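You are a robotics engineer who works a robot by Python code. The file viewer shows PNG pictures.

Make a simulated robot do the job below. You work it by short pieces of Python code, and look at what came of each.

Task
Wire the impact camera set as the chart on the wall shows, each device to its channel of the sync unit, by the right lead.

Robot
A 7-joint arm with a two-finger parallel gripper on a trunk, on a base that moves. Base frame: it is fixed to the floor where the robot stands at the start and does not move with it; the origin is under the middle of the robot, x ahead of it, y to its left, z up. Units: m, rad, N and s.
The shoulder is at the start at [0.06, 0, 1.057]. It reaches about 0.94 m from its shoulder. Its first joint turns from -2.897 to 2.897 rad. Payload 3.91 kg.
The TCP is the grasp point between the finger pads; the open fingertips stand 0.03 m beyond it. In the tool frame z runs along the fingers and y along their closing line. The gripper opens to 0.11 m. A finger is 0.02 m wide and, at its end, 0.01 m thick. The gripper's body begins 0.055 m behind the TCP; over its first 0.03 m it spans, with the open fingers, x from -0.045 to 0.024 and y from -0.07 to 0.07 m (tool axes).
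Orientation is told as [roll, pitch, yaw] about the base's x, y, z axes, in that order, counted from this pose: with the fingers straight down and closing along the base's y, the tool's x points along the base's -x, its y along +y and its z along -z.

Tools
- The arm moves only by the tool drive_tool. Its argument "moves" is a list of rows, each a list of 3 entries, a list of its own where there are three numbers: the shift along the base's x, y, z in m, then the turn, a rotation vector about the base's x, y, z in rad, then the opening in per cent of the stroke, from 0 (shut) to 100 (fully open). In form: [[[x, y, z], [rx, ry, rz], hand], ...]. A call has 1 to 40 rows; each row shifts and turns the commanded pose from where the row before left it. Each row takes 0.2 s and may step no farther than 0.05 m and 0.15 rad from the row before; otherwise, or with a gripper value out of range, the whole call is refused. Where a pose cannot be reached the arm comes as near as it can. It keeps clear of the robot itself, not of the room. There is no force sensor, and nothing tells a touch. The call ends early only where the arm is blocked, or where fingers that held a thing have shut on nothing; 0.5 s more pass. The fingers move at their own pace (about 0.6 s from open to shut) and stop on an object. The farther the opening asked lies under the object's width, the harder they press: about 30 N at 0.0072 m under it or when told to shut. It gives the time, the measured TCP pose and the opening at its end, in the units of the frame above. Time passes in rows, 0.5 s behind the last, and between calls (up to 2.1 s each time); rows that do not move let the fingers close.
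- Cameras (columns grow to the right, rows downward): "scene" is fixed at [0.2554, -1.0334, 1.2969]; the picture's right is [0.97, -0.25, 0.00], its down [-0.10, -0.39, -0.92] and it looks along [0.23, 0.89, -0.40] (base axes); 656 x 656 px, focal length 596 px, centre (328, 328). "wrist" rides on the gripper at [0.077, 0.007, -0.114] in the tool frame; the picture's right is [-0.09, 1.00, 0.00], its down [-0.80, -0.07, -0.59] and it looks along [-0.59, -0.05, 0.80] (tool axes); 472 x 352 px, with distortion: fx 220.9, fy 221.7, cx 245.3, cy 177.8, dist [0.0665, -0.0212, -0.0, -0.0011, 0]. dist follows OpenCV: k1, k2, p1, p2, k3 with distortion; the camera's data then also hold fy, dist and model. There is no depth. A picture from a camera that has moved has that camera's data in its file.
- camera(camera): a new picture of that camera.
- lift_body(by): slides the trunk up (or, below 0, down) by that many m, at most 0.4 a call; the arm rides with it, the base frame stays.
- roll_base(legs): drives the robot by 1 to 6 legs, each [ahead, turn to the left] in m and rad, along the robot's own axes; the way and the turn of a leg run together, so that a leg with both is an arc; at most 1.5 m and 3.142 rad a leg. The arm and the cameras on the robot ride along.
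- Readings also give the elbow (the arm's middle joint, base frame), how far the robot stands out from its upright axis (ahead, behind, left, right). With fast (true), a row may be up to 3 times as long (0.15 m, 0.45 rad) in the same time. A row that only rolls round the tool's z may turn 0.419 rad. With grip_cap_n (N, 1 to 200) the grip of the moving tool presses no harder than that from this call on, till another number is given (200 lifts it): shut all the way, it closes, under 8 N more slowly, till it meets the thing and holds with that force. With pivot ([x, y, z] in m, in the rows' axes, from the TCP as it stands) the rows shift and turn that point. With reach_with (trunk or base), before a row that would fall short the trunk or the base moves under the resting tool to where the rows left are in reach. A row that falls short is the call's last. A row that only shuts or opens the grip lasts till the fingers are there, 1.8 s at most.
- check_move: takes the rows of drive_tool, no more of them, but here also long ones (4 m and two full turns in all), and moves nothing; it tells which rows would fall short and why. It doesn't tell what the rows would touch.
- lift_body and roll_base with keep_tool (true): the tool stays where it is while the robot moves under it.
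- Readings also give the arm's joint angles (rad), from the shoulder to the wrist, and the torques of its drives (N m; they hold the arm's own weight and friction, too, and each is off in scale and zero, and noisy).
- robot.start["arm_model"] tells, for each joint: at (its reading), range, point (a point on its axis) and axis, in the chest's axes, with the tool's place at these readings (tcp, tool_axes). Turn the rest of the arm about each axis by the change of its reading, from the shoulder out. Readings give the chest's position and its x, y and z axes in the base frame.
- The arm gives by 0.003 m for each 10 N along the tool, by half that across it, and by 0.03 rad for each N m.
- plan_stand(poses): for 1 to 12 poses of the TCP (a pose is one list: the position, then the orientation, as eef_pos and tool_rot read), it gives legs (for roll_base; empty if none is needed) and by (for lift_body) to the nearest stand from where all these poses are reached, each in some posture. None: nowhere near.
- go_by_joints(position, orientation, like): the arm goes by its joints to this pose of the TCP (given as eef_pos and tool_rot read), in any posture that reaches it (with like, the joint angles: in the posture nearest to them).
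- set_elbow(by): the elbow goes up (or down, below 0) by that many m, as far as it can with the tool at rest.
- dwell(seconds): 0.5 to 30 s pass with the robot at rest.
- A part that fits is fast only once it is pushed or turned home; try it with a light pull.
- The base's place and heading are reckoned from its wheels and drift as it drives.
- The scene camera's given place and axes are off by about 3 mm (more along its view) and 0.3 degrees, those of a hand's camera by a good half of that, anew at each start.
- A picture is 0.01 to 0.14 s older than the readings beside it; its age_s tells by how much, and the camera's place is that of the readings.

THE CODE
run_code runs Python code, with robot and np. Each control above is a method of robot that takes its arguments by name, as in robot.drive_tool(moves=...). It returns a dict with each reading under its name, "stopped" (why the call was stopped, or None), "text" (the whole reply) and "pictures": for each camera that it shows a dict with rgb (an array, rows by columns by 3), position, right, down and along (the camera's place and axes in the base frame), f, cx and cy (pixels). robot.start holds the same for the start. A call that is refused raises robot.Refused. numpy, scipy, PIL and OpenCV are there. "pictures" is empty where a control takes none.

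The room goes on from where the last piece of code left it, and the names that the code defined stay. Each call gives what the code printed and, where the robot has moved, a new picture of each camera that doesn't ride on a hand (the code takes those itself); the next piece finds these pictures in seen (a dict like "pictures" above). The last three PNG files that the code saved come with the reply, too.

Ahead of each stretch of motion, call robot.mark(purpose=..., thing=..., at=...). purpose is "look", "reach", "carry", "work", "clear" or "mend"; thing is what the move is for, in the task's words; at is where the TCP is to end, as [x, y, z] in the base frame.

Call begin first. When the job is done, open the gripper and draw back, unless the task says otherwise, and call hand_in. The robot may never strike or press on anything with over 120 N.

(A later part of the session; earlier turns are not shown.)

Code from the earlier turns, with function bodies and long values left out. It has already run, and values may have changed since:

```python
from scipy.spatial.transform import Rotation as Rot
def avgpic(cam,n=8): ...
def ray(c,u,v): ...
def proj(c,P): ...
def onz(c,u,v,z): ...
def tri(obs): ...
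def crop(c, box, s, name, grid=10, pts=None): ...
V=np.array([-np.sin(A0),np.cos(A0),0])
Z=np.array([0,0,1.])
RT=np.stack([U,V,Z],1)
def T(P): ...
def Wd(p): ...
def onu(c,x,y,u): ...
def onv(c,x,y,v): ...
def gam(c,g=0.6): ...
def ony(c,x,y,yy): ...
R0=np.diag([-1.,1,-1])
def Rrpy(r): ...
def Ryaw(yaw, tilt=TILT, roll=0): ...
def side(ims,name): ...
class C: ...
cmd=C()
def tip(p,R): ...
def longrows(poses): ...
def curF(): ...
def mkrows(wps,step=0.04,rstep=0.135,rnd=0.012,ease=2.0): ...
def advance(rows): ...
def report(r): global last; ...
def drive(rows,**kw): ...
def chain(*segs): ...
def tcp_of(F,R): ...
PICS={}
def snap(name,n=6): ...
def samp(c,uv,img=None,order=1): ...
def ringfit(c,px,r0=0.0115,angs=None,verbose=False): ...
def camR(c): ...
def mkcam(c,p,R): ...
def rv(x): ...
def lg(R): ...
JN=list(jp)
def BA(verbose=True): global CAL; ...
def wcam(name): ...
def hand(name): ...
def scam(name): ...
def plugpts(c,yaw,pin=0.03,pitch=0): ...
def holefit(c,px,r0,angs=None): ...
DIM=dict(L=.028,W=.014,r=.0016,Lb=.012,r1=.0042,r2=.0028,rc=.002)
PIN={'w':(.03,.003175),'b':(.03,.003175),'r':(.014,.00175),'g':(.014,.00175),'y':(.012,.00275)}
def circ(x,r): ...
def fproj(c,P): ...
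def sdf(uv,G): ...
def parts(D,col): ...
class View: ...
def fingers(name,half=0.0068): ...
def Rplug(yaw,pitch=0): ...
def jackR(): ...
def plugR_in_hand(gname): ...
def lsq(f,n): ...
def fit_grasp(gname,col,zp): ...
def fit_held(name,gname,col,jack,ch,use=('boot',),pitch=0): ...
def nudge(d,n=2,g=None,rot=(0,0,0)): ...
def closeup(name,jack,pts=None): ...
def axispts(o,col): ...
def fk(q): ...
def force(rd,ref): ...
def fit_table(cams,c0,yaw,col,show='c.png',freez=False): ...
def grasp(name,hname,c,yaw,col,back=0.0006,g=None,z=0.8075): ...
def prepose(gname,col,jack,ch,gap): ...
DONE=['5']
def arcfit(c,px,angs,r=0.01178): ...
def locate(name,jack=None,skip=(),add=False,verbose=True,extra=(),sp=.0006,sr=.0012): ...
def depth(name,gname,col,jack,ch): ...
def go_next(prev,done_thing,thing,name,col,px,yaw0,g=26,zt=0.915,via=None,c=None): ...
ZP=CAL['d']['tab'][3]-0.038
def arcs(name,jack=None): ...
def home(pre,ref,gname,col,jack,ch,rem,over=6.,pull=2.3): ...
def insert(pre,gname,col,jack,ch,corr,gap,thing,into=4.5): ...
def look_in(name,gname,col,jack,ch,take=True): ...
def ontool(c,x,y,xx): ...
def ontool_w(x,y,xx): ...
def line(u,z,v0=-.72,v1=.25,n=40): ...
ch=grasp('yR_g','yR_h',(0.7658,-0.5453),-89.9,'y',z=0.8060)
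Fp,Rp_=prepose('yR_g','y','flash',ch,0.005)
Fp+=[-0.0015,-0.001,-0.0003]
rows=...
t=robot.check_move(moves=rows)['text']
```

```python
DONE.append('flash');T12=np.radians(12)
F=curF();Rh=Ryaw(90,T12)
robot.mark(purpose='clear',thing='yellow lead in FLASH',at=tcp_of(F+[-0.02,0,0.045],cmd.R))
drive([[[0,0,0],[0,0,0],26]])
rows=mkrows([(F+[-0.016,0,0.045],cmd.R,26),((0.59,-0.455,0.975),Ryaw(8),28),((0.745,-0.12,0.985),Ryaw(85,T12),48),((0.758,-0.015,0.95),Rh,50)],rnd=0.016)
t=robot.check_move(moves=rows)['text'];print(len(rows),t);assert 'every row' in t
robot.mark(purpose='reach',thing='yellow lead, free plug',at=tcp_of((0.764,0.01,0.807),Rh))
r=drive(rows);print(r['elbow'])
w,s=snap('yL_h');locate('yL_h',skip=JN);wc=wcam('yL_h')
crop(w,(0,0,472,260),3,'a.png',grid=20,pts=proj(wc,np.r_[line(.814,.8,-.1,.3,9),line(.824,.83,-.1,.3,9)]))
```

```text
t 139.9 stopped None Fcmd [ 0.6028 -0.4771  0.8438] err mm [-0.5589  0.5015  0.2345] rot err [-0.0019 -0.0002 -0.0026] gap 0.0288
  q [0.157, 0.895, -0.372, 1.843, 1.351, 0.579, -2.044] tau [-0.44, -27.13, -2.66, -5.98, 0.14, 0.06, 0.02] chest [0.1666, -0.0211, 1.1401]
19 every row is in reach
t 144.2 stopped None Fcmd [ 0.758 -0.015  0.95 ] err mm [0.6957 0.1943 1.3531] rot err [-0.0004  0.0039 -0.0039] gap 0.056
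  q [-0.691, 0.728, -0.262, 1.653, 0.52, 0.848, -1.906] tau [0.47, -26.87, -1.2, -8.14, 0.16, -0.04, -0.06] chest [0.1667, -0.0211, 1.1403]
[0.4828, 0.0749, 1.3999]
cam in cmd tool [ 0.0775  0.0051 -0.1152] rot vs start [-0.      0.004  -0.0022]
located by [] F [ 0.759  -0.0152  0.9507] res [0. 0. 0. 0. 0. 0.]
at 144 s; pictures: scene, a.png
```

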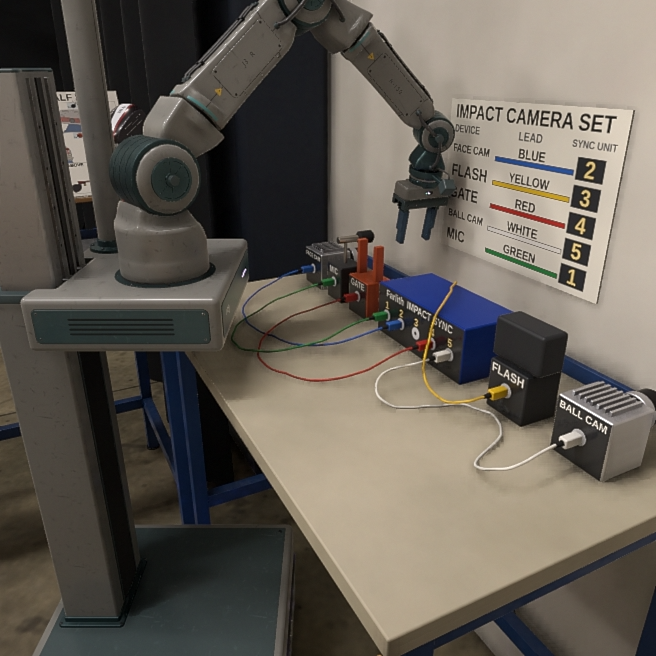

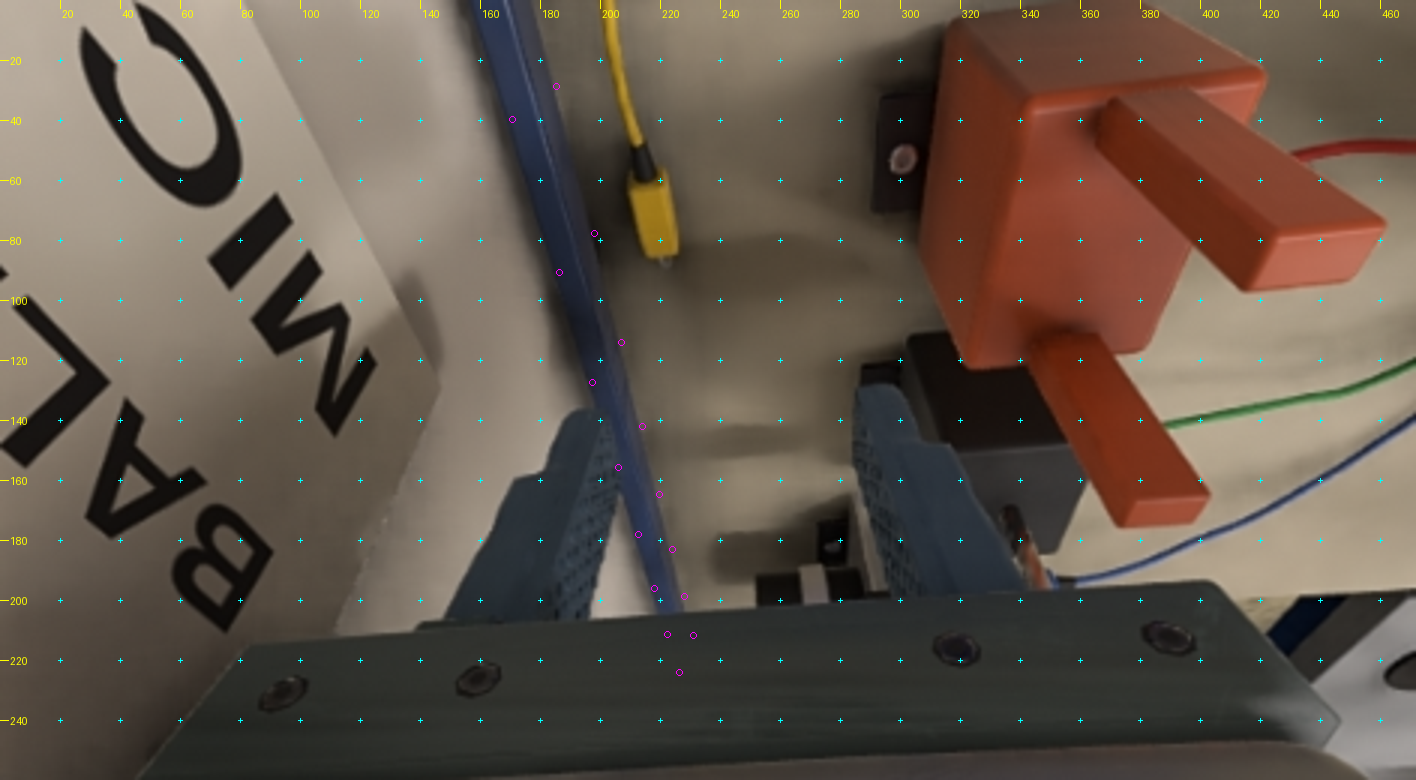

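```python
cb,yb=fit_table([wc],T(onz(wc,218,71,ZP)),93,'y')
print('cable',[T(onz(wc,*p,.81)) for p in[(203,2),(206,25),(212,47)]],'rail',T(onz(wc,196,68,.8)),T(onz(wc,203,100,.8)))
crop(gam(w),(180,30,250,100),14,'a.png',grid=5,pts=proj(wc,plugpts(cb,yb,.0095)))
```

```text
plug y [ 0.7874 -0.0065  0.8068] 92.52
cable [array([ 0.7895, -0.0715,  0.81  ]), array([ 0.7908, -0.0539,  0.81  ]), array([ 0.7888, -0.0344,  0.81  ])] rail [ 0.8135 -0.0113  0.8   ] [0.8148 0.0288 0.8   ]
at 144 s; pictures: c.png, a.png
```

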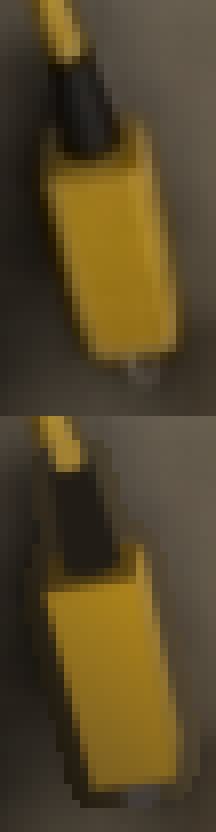

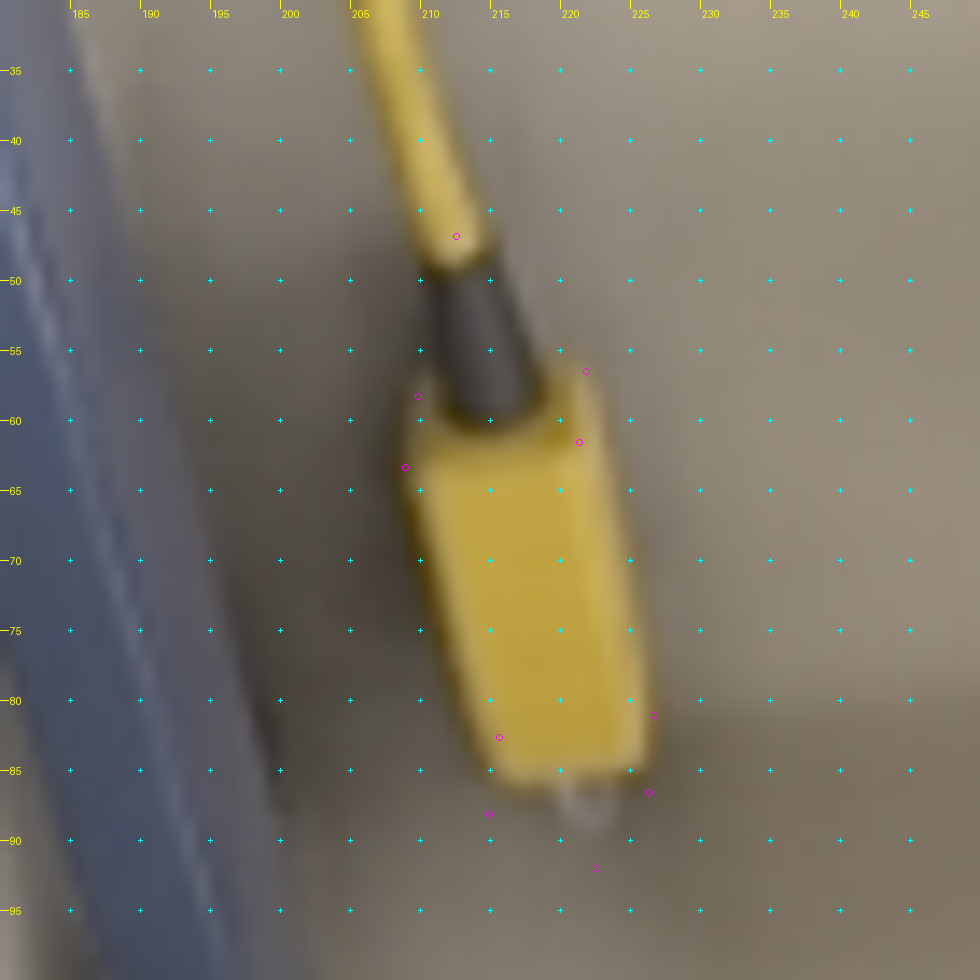

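```python
Rh=Ryaw(90.8,T12)
r=drive(mkrows([((0.7645,-0.007,0.91),Rh,58.5),((0.7645,-0.007,0.848),Rh,58.5)],step=0.025,rnd=0.008))
w,s=snap('yL_i');locate('yL_i',skip=JN);wc=wcam('yL_i')
def Rplug3(yaw,pitch,roll): return RT@Rot.from_euler('xyz',[roll,-pitch,yaw],degrees=True).as_matrix()
def zc(pitch,roll): 
    a=abs(np.radians(pitch));b=abs(np.radians(roll));return ZP-.007+.014*np.sin(a)+.007*np.cos(a)*(np.cos(b)+np.sin(b))
def fit_tipped(cams,c0,yaw,pitch,roll=0,freez=False,show=None,fing=None):
    x0=np.array([c0[0]*1e3,c0[1]*1e3,yaw,pitch,0.]);n=5 if freez else 4
    def un(x):
        y=x0.copy();y[:n]+=x;return Wd([y[0]*1e-3,y[1]*1e-3,zc(y[3],roll)+y[4]*1e-3]),Rplug3(y[2],y[3],roll)
    for it in range(3):
        vs=[View(c,*un(np.zeros(n)),'y',use=('boot','body'),margin=2.5,fing=fing) for c in cams]
        x=lsq(lambda x:np.concatenate([v.res(*un(x),DIM) for v in vs]),n);x0[:n]+=x
    p,R=un(np.zeros(n));print(T(p),x0[2:])
    if show:side([v.show(p,R,DIM,8) for v in vs],show)
    return T(p),x0[2],x0[3]
fit_tipped([wcam('yL_h')],cb,yb,-8);o1=fit_tipped([wc],cb,yb,-8);o2=fit_tipped([wcam('yL_h'),wc],cb,yb,-8,freez=True,show='c.png')
print('check on the flat one');fit_tipped([wcam('yR_h')],[.7816,-.5453],-89.9,-2)
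crop(w,(0,0,472,260),3,'a.png',grid=20,pts=proj(wc,np.r_[line(.814,.8,-.1,.3,17),line(.824,.83,-.1,.3,17)]))
crop(gam(w),(170,50,250,140),12,'b.png',grid=5,pts=proj(wc,plugpts(o1[0],o1[1],.0095,o1[2])))
```

```text
t 146.1 stopped None Fcmd [ 0.7645 -0.007   0.848 ] err mm [1.3315 0.0475 0.7344] rot err [-0.0034 -0.002   0.0049] gap 0.064
  q [-0.66, 0.922, -0.197, 1.616, 0.592, 0.689, -1.993] tau [0.26, -28.82, -1.34, -6.92, 0.07, 0.03, 0.01] chest [0.1666, -0.021, 1.1397]
cam in cmd tool [ 0.0757  0.0041 -0.1157] rot vs start [-0.0029 -0.0032  0.0001]
located by [] F [ 0.7664 -0.0066  0.8487] res [0. 0. 0. 0. 0. 0.]
[ 0.787  -0.0095  0.8096] [ 91.0618 -11.9828   0.    ]
[ 0.787  -0.0092  0.8098] [ 91.5071 -13.0084   0.    ]
[ 0.7868 -0.0105  0.8118] [ 91.1369 -13.8529   1.7909]
check on the flat one
[ 0.7816 -0.5455  0.8072] [-90.0146   1.364    0.    ]
at 146 s; pictures: scene, c.png, a.png, b.png
```

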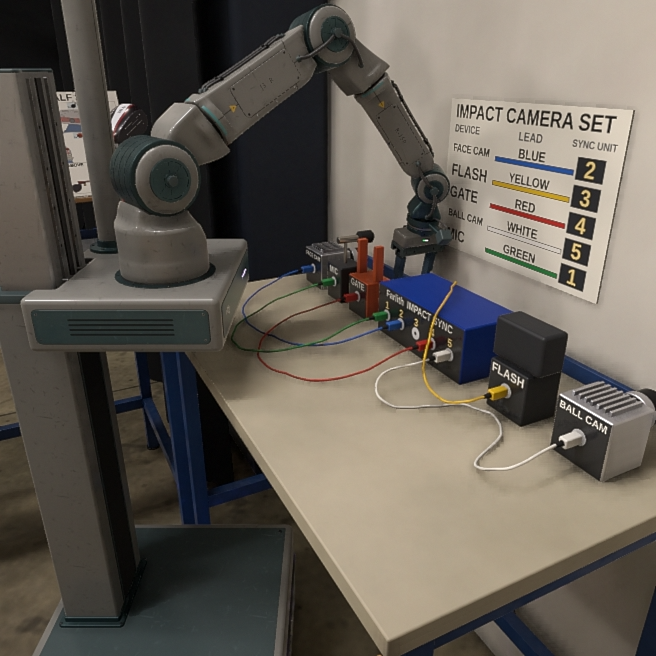

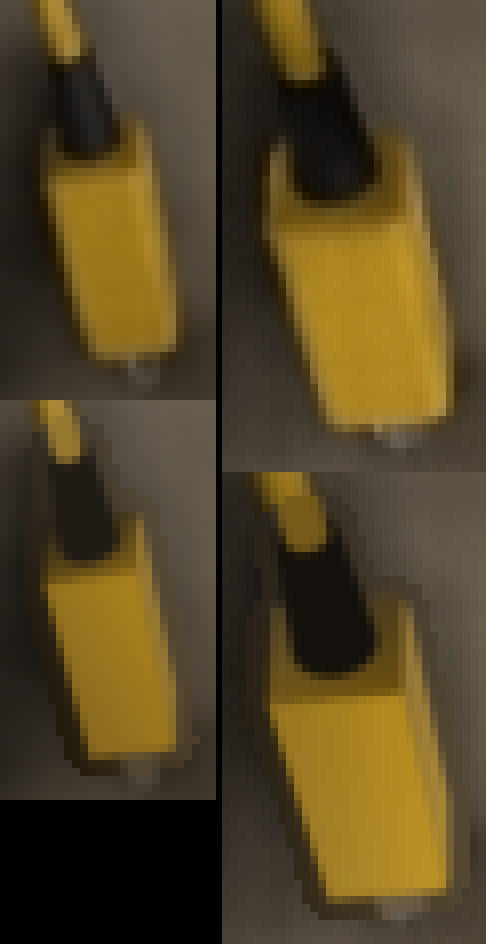

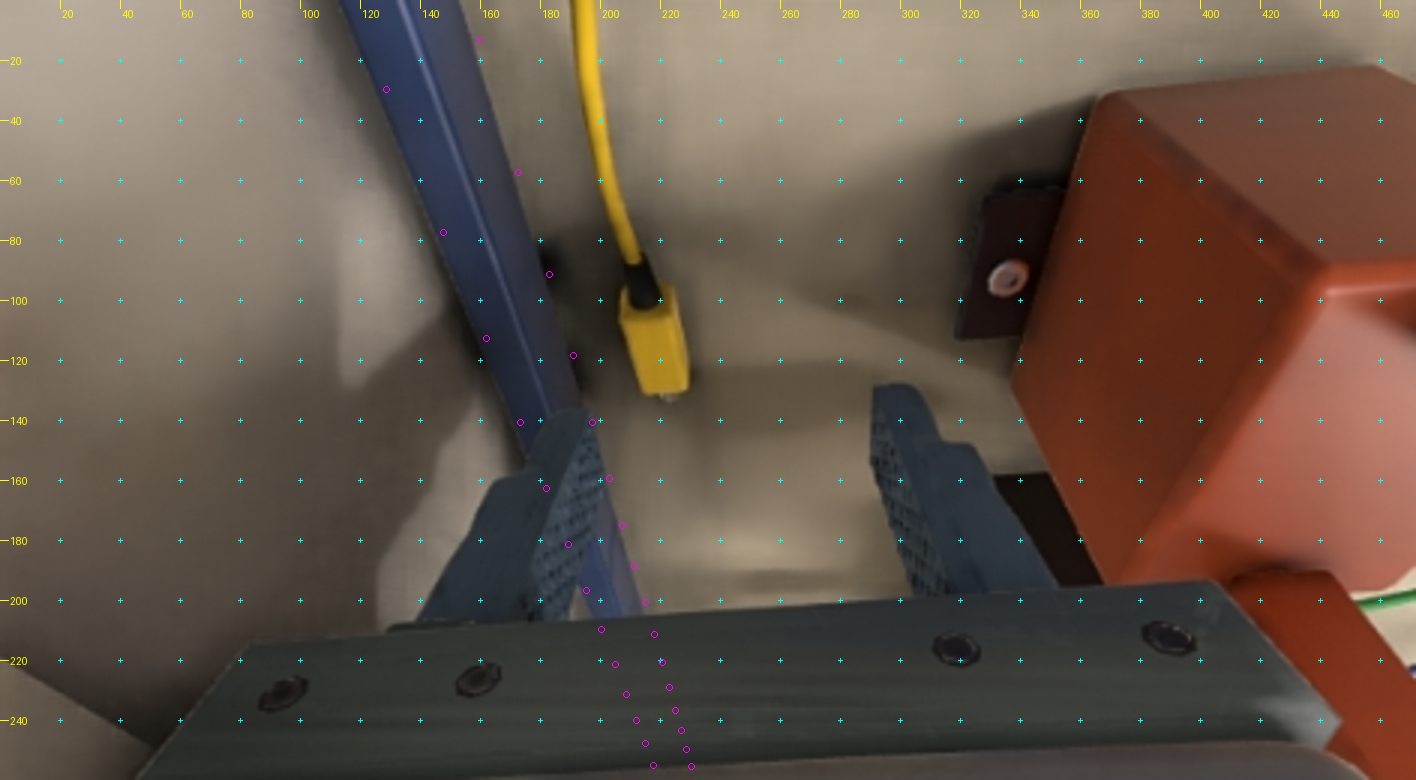

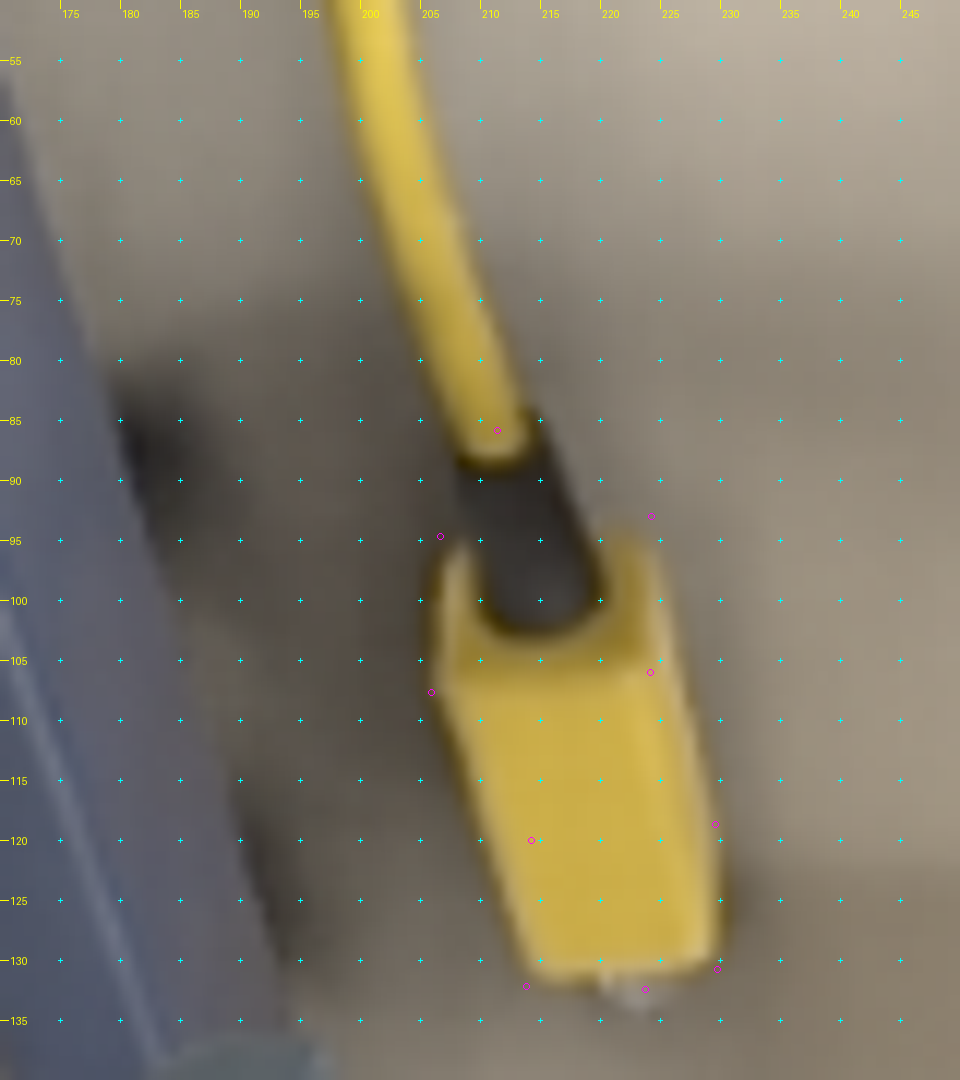

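```python
Rg=Ryaw(91,np.radians(9.5));Fg=(0.7638,-0.0110,0.8088)
r=drive(mkrows([(Fg,Rg,58.5)],step=0.018))
w,s=snap('yL_d');locate('yL_d',skip=JN);o3=fit_tipped([wcam('yL_d')],o1[0],o1[1],o1[2]);o4=fit_tipped([wcam(k) for k in('yL_h','yL_i','yL_d')],o1[0],o1[1],o1[2],freez=True)
e=o3[0]-T(tip(*hand('yL_d')));print(e)
if abs(e[1])<.003 and abs(e[2])<.003 and .017<e[0]<.025:
    r=drive([[[0,0,0],[0,0,0],0]]);w,s=snap('yL_g');locate('yL_g',skip=JN)
side([crop(gam(PICS[k]['w'],.7),(220,110,270,180),10,None,grid=5) for k in('yR_g','yL_g') if k in PICS],'a.png')
crop(w,(0,0,472,260),3,'b.png',grid=20)
```

```text
t 147.5 stopped None Fcmd [ 0.7638 -0.011   0.8088] err mm [ 1.2777 -0.48    0.8074] rot err [-0.0008 -0.     -0.0032] gap 0.064
  q [-0.665, 0.997, -0.192, 1.597, 0.581, 0.625, -1.984] tau [0.61, -28.96, -1.07, -7.0, 0.12, -0.03, -0.06] chest [0.1666, -0.0211, 1.1397]
cam in cmd tool [ 0.0768  0.0061 -0.1168] rot vs start [ 0.0011 -0.0025 -0.0034]
located by [] F [ 0.7649 -0.0113  0.8102] res [0. 0. 0. 0. 0. 0.]
[ 0.7868 -0.0085  0.8097] [ 91.5415 -12.6784   0.    ]
[ 0.7868 -0.0099  0.811 ] [ 91.1536 -13.7491   1.0159]
[ 0.0219  0.0028 -0.0004]
t 148.2 stopped None Fcmd [ 0.7638 -0.011   0.8088] err mm [ 1.4626 -0.1114  1.3074] rot err [-0.0008 -0.     -0.0032] gap 0.0129
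  q [-0.665, 0.997, -0.194, 1.597, 0.581, 0.625, -1.983] tau [-0.29, -29.08, -1.29, -7.04, 0.06, -0.01, -0.06] chest [0.1667, -0.021, 1.1397]
cam in cmd tool [ 0.0765  0.0059 -0.1168] rot vs start [ 0.0023 -0.0007 -0.0032]
located by [] F [ 0.765  -0.0109  0.8105] res [0. 0. 0. 0. 0. 0.]
at 148 s; pictures: scene, a.png, b.png
```

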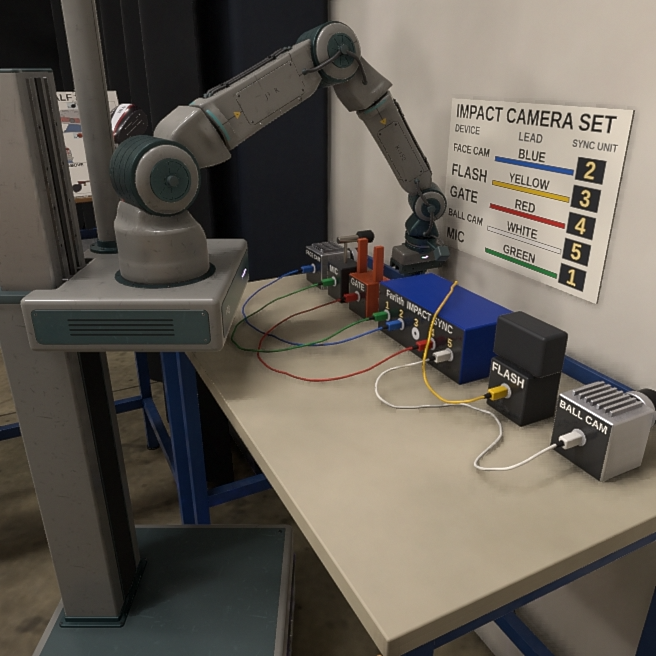

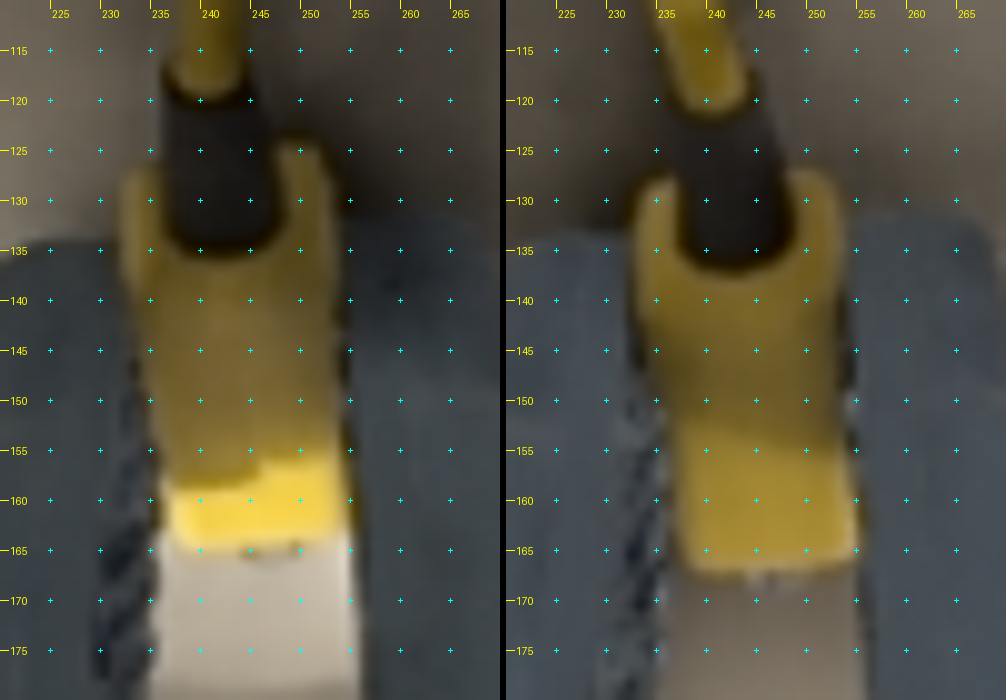

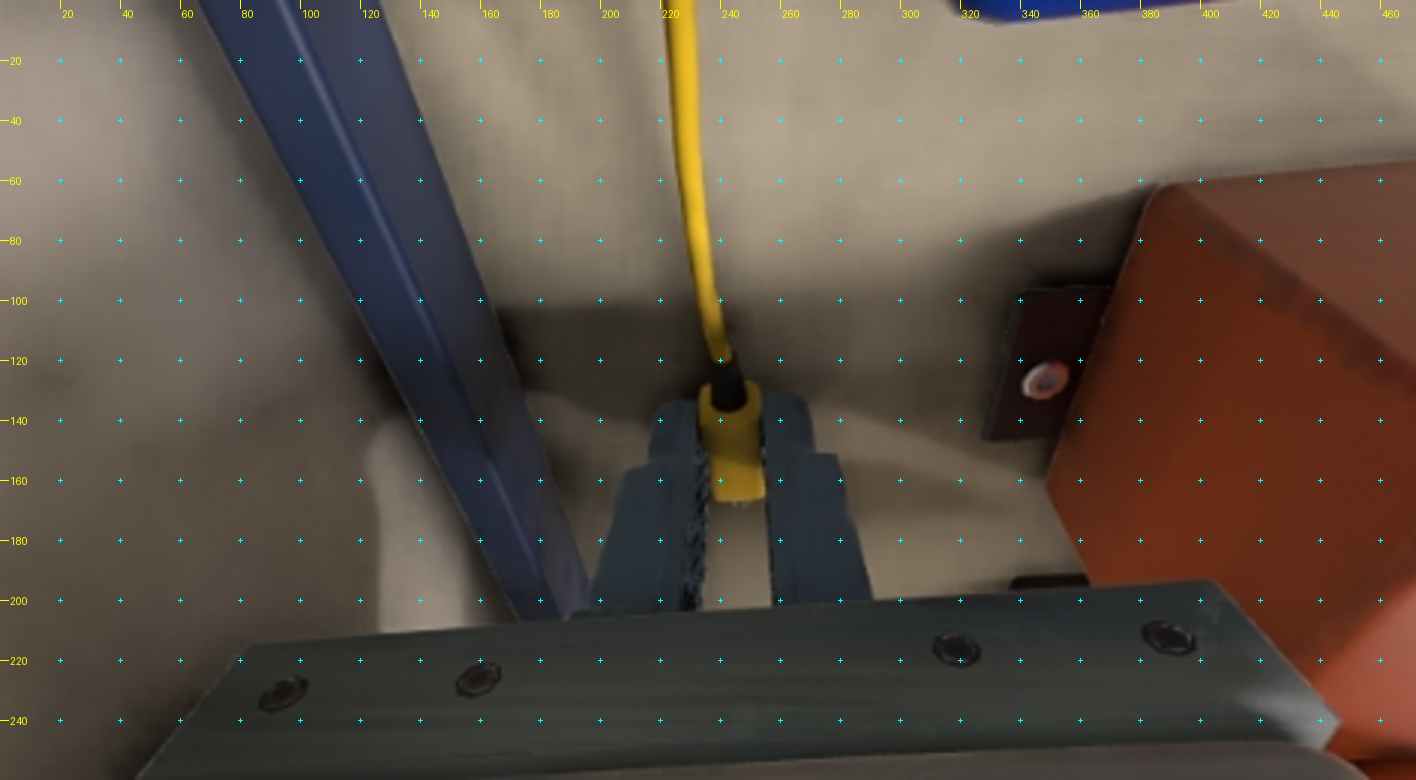

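```python
print('control');oc=fit_tipped([wcam('yR_g')],T(tip(*hand('yR_g'))),-89.9,-0.5,fing=fingers('yR_g'))
og=fit_tipped([wcam('yL_g')],T(tip(*hand('yL_g')))+[0,.003,0],91,-11,fing=fingers('yL_g'))
TL=np.radians(20.5)
rows=mkrows([((0.763,-0.014,0.90),Ryaw(91,np.radians(10)),0),((0.745,-0.045,1.03),Ryaw(88,np.radians(14)),0),((0.61,-0.075,1.135),Ryaw(60,TL),0),((0.535,-0.13,1.115),Ryaw(20,TL),0),((0.555,-0.23,0.97),Ryaw(0,TL),0),((0.562,-0.237,0.895),Ryaw(0,TL),0)],step=0.032,rnd=0.02)
t=robot.check_move(moves=rows)['text'];print(len(rows),t);assert 'every row' in t
robot.mark(purpose='carry',thing='yellow lead, plug to channel 3',at=tcp_of((0.59,-0.237,0.845),Ryaw(0,TL)))
r=drive(rows)
w,s=snap('y_2',2)
crop(s,(330,230,560,440),5,'a.png',grid=0);crop(w,(0,0,472,260),3,'b.png',grid=20)
```

```text
control
[ 0.7667 -0.5449  0.807 ] [-89.6178   0.4745   0.    ]
[ 0.7648 -0.0066  0.8088] [91.8322 -8.2184  0.    ]
28 every row is in reach
t 154.4 stopped None Fcmd [ 0.562 -0.237  0.895] err mm [ 0.4411 -1.4312  1.6128] rot err [-0.0037 -0.0012  0.0007] gap 0.0129
  q [-0.312, 0.541, -0.398, 2.478, 2.016, 0.398, -2.457] tau [-0.03, -18.06, -1.22, -3.82, 0.04, 0.19, 0.01] chest [0.1653, -0.0207, 1.1407]
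cam in cmd tool [ 0.0775  0.0046 -0.1161] rot vs start [-0.0025 -0.0038 -0.0015]
at 154 s; pictures: scene, a.png, b.png
```

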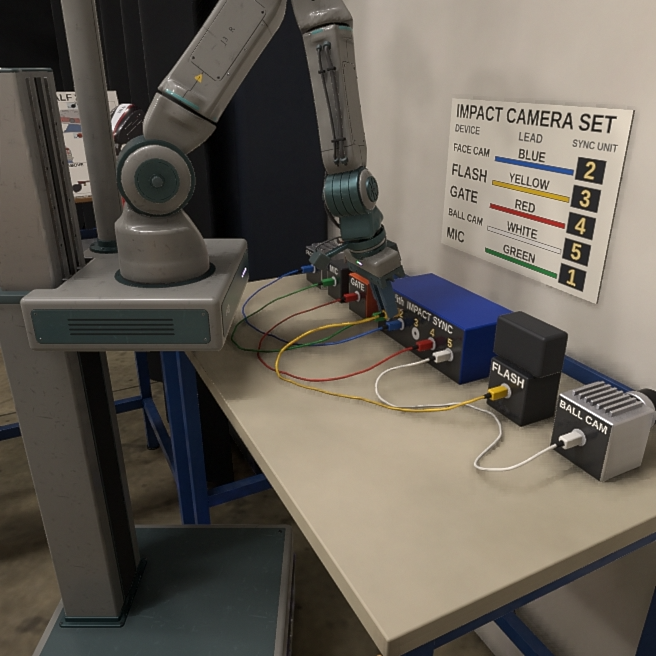

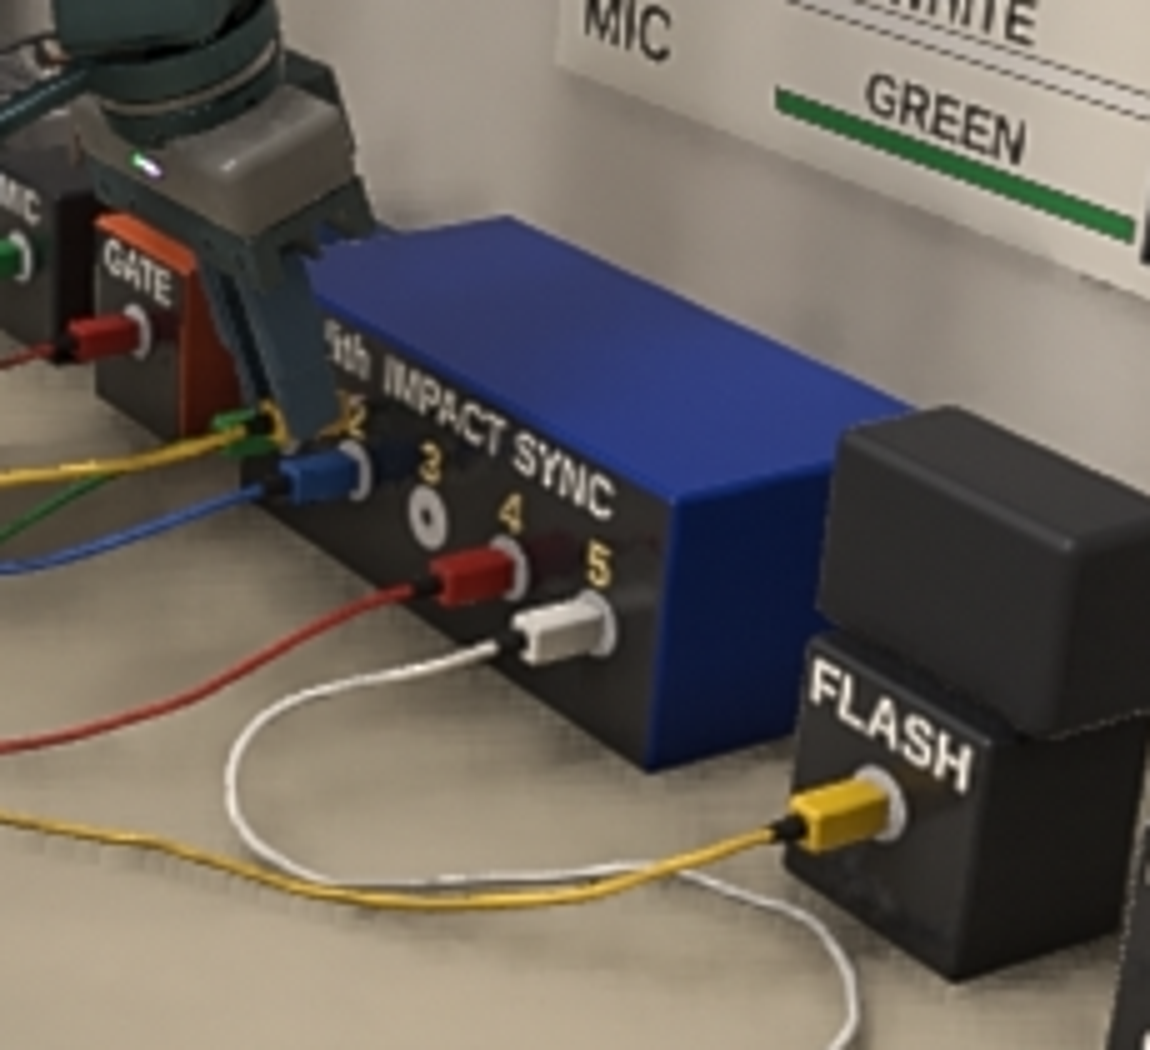

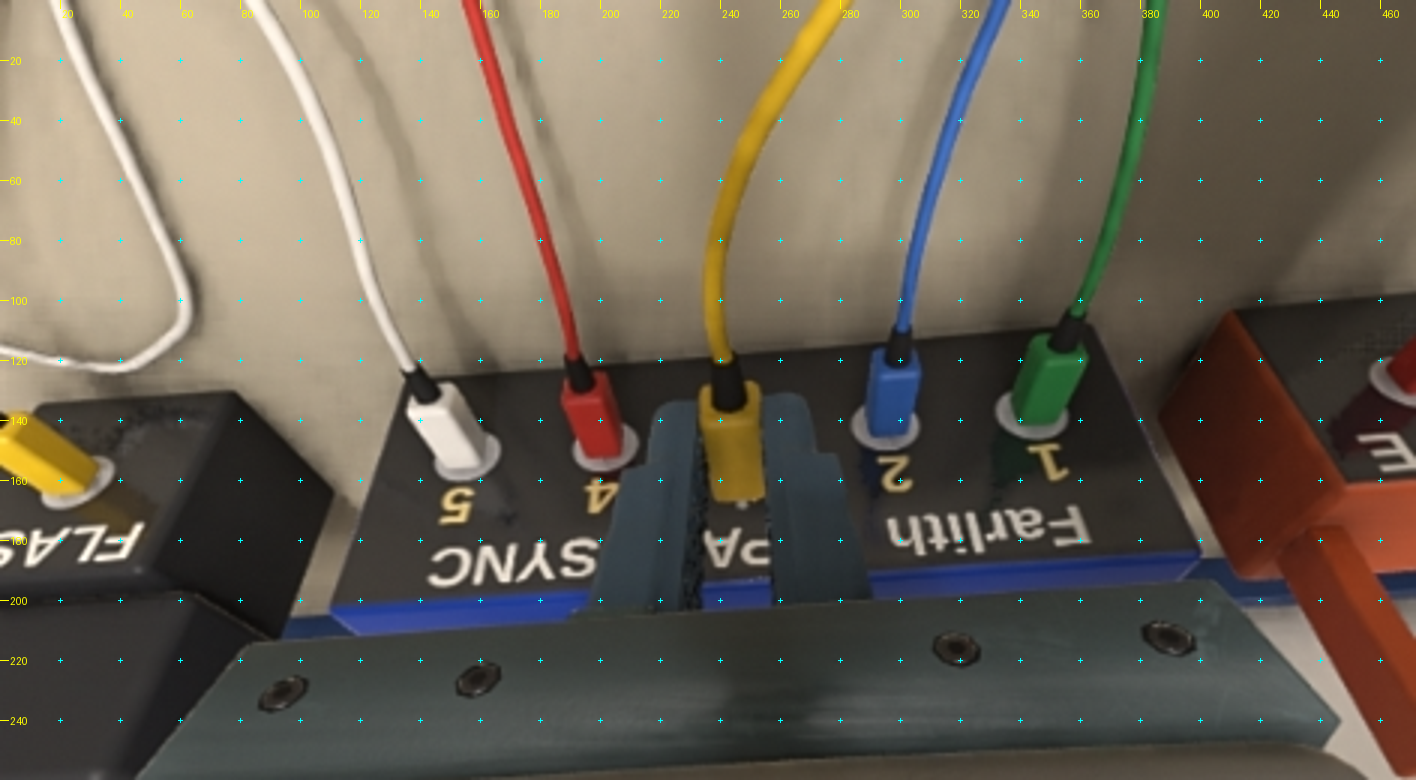

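```python
GP={'yL_g':-8.9}
def plugR_in_hand(gname):
    p,R=hand(gname);y=R[:,1];x=np.cross(y,Z);x/=np.linalg.norm(x);return R.T@np.stack([x,y,np.cross(x,y)],1)@rv([0,-np.radians(GP.get(gname,0)),0])
chR=ch
ch=fit_grasp('yL_g','y',zc(-8.9,0))
Fp,Rp_=prepose('yL_g','y','3',ch,0.007);Fp+=[-0.0025,0.0,-0.001];print(Fp,np.degrees(Rot.from_matrix(Rp_@R0).as_euler('xyz')))
rows=mkrows([(Fp-[.02,0,-0.002],Rp_,0),(Fp,Rp_,0)],step=0.018,rnd=0.006)
t=robot.check_move(moves=rows)['text'];print(len(rows),t);assert 'every row' in t
r=drive(rows)
o=look_in('y3_a','yL_g','y','3',ch)
def fit_pitch(name,gname,jack,ch):
    ph,Rh=hand(name);Rp=Rh@plugR_in_hand(gname);c0=ph+Rh@ch
    for it in range(3):
        vs=[View(wcam(name),c0,Rp,'y',use=('boot','body'),fing=fingers(name)),View(scam(name),c0,Rp,'y',use=('boot',),fing=fingers(name),scene=True,blur=.4)]
        x=lsq(lambda x:np.concatenate([v.res(c0+Rp@x[:3]*1e-3,Rp@rv([0,-np.radians(x[3]),0]),DIM) for v in vs]),4);c0=c0+Rp@x[:3]*1e-3;Rp=Rp@rv([0,-np.radians(x[3]),0])
    tp=c0+Rp[:,0]*(DIM['L']/2+PIN['y'][0]);print(name,'pitch',np.degrees(np.arcsin(Rp[2,0])),'tip-jack',jackR().T@(tp-Wd(CAL['X'][jack]))*1e3)
fit_pitch('yf_a','yR_g','flash',chR);fit_pitch('yf_b','yR_g','flash',chR);fit_pitch('y3_a','yL_g','3',ch)
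side([crop(gam(PICS[k]['w'],.7),(225,112,268,182),14,None,grid=5) for k in('yf_a','y3_a')],'a.png')
```

```text
on table: plug from fingertip (along,side,up) mm [ 4.638  -0.2185 -1.5485]
[ 0.5857 -0.2363  0.8457] [  0.     -18.4074  12.4796]
6 every row is in reach
t 155.8 stopped None Fcmd [ 0.5857 -0.2363  0.8457] err mm [0.931  0.1602 1.9276] rot err [0.     0.0023 0.0042] gap 0.0129
  q [-0.349, 0.716, -0.38, 2.374, 2.098, 0.421, -2.457] tau [-0.3, -21.11, -1.61, -3.49, 0.07, 0.14, -0.01] chest [0.1656, -0.0208, 1.1407]
cam in cmd tool [ 0.0745  0.0063 -0.116 ] rot vs start [-0.0008  0.0019  0.0021]
located by ['5', '2', '1', '3'] F [ 0.5883 -0.2354  0.8472] res [ 0.7  0.7 -0.4 -0.   0.   0.1  0.2 -0.2  0.3 -0.1 -0.3 -0.1 -0.1  0.3]
axis [ 1.      0.0042 -0.0027]
by kinematics tip-jack mm [-6.8663  1.2505  0.7046] from fingertip [ 4.638  -0.2185 -1.5485]
by two cameras tip-jack mm [-8.7     1.5563  2.8629] from fingertip [2.7998 0.0947 0.6048]
yf_a pitch -0.6300028924218203 tip-jack [-3.2291  0.139   0.1027]
yf_b pitch 0.645919630449066 tip-jack [1.488  0.303  0.8862]
y3_a pitch -1.5966524887187055 tip-jack [-8.6844  1.5689  1.8052]
at 156 s; pictures: scene, c.png, b.png, a.png
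```

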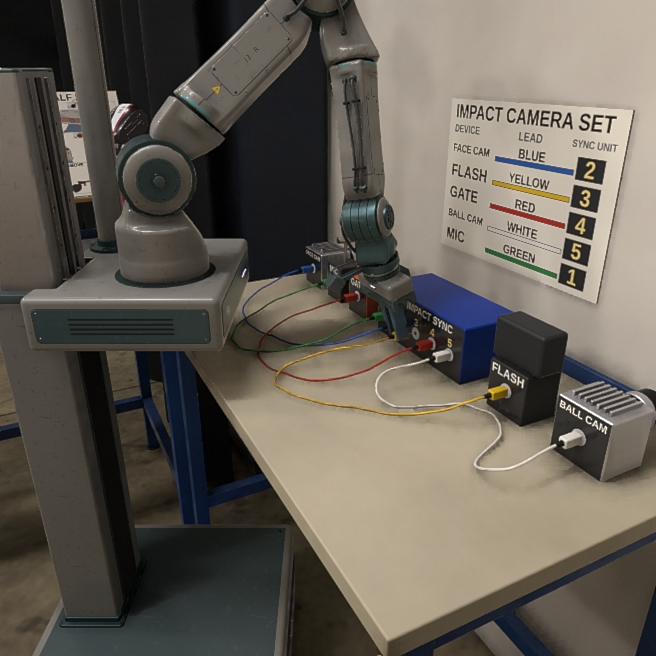

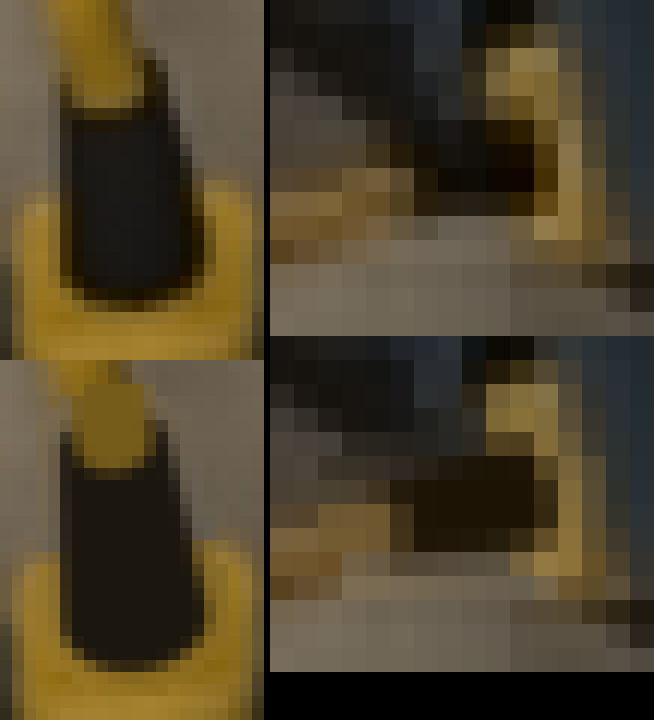

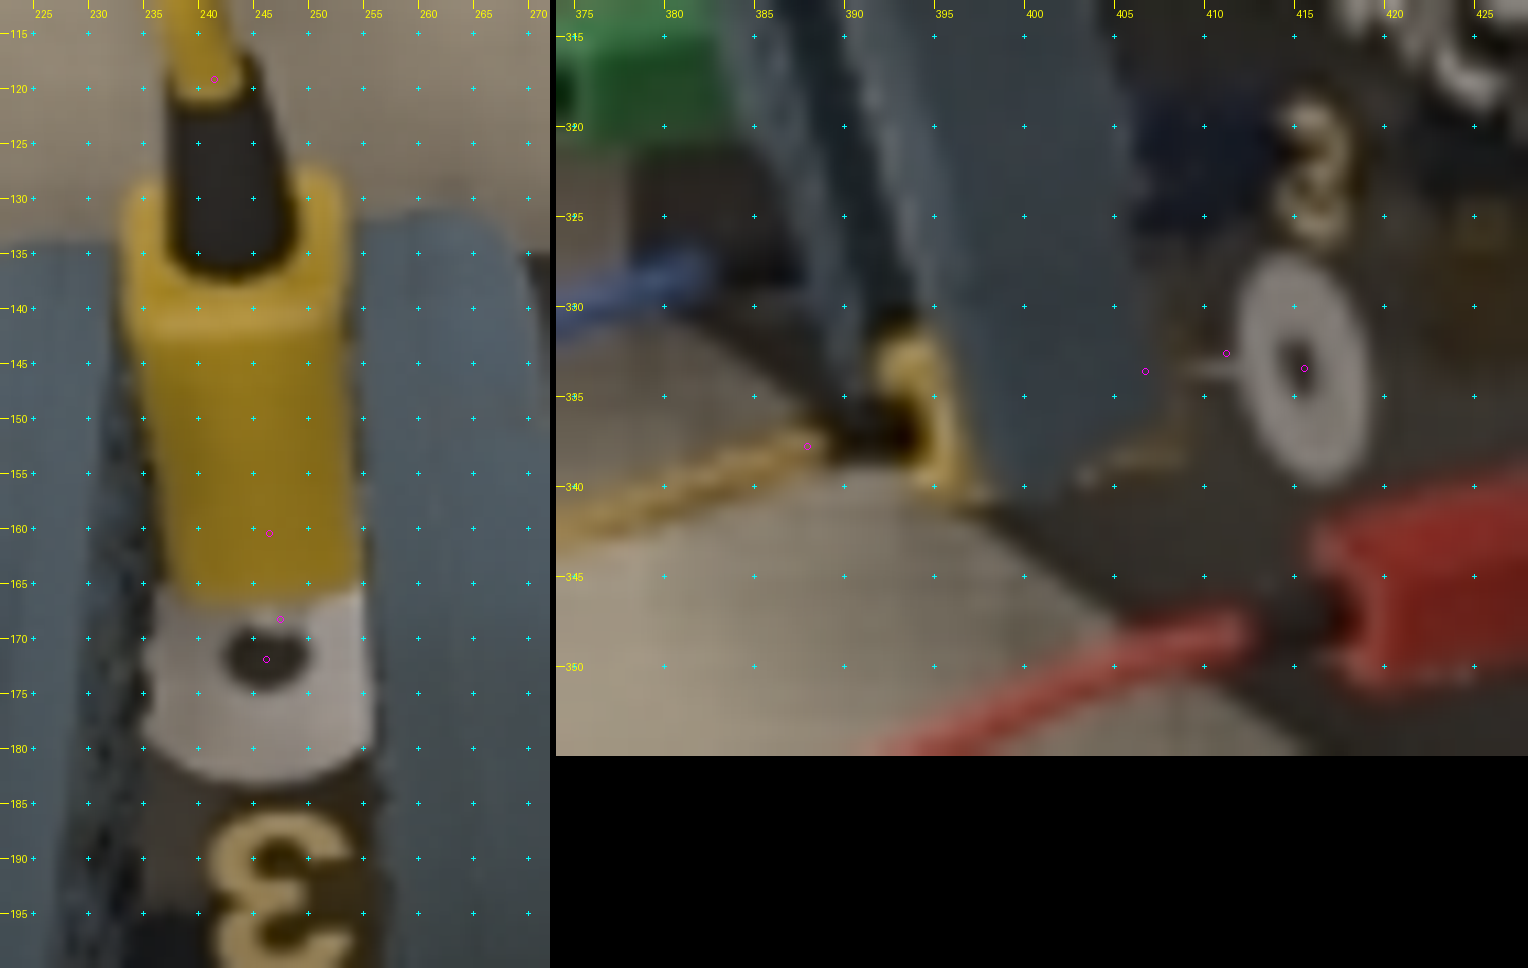

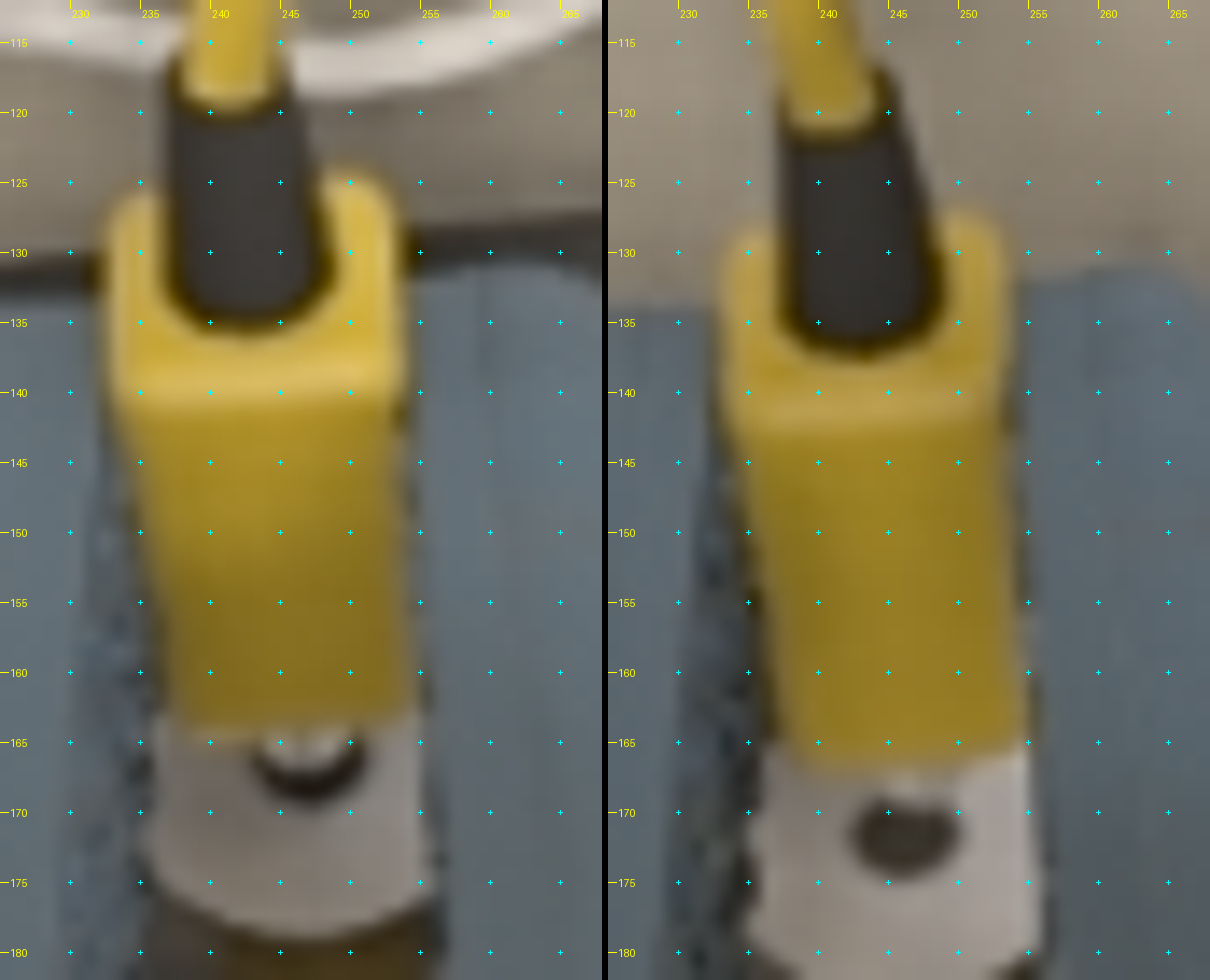

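```python
ph,Rh=hand('y3_a');GP['yL_g']=-8.9-1.45
Rp=Rh@plugR_in_hand('yL_g');tp=Wd(CAL['X']['3'])+jackR()@np.array([-8.6,1.5,1.75])*1e-3
ch=Rh.T@(tp-Rp[:,0]*(DIM['L']/2+PIN['y'][0])-ph);th=Rh.T@(tp-ph)
dR=rv(-np.radians(1.5)*V)@rv([0,0,-0.002]);Rn=dR@cmd.R
pn=cmd.p+cmd.R@th+jackR()@np.array([6.0,-1.3,-1.4])*1e-3-Rn@th
r=drive([[((pn-cmd.p)/2).tolist(),(lg(dR)/2).tolist(),0]]*2)
PICS['y3_0']=PICS['y3_a']
o=look_in('y3_a','yL_g','y','3',ch);fit_pitch('y3_a','yL_g','3',ch)
side([crop(gam(PICS[k]['w'],.7),(225,112,268,182),14,None,grid=5) for k in('yf_a','y3_a')],'a.png')
```

```text
t 156.7 stopped None Fcmd [ 0.5916 -0.2376  0.8436] err mm [ 1.927  -0.1845  2.2963] rot err [-0.001   0.0015 -0.0022] gap 0.0129
  q [-0.363, 0.733, -0.398, 2.367, 2.145, 0.459, -2.489] tau [-0.35, -20.29, -2.2, -2.89, 0.16, 0.28, -0.13] chest [0.1653, -0.0207, 1.1407]
cam in cmd tool [ 0.0753  0.0088 -0.1162] rot vs start [-0.0023 -0.0013 -0.0023]
located by ['5', '2', '1', '3'] F [ 0.595  -0.2369  0.8452] res [ 1.2  0.2 -0.7 -0.2 -0.   0.1  0.1  0.   0.1 -0.2 -0.4 -0.1  0.1  0.2]
axis [ 1.     -0.0032  0.0002]
by kinematics tip-jack mm [-1.8476 -0.2082  0.5318] from fingertip [2.9068 0.0381 0.1731]
by two cameras tip-jack mm [-1.7708 -0.1763  0.2954] from fingertip [ 2.9835  0.0706 -0.0632]
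y3_a pitch 0.8951617898770574 tip-jack [-1.558  -0.1825  0.91  ]
at 157 s; pictures: scene, c.png, b.png, a.png
```

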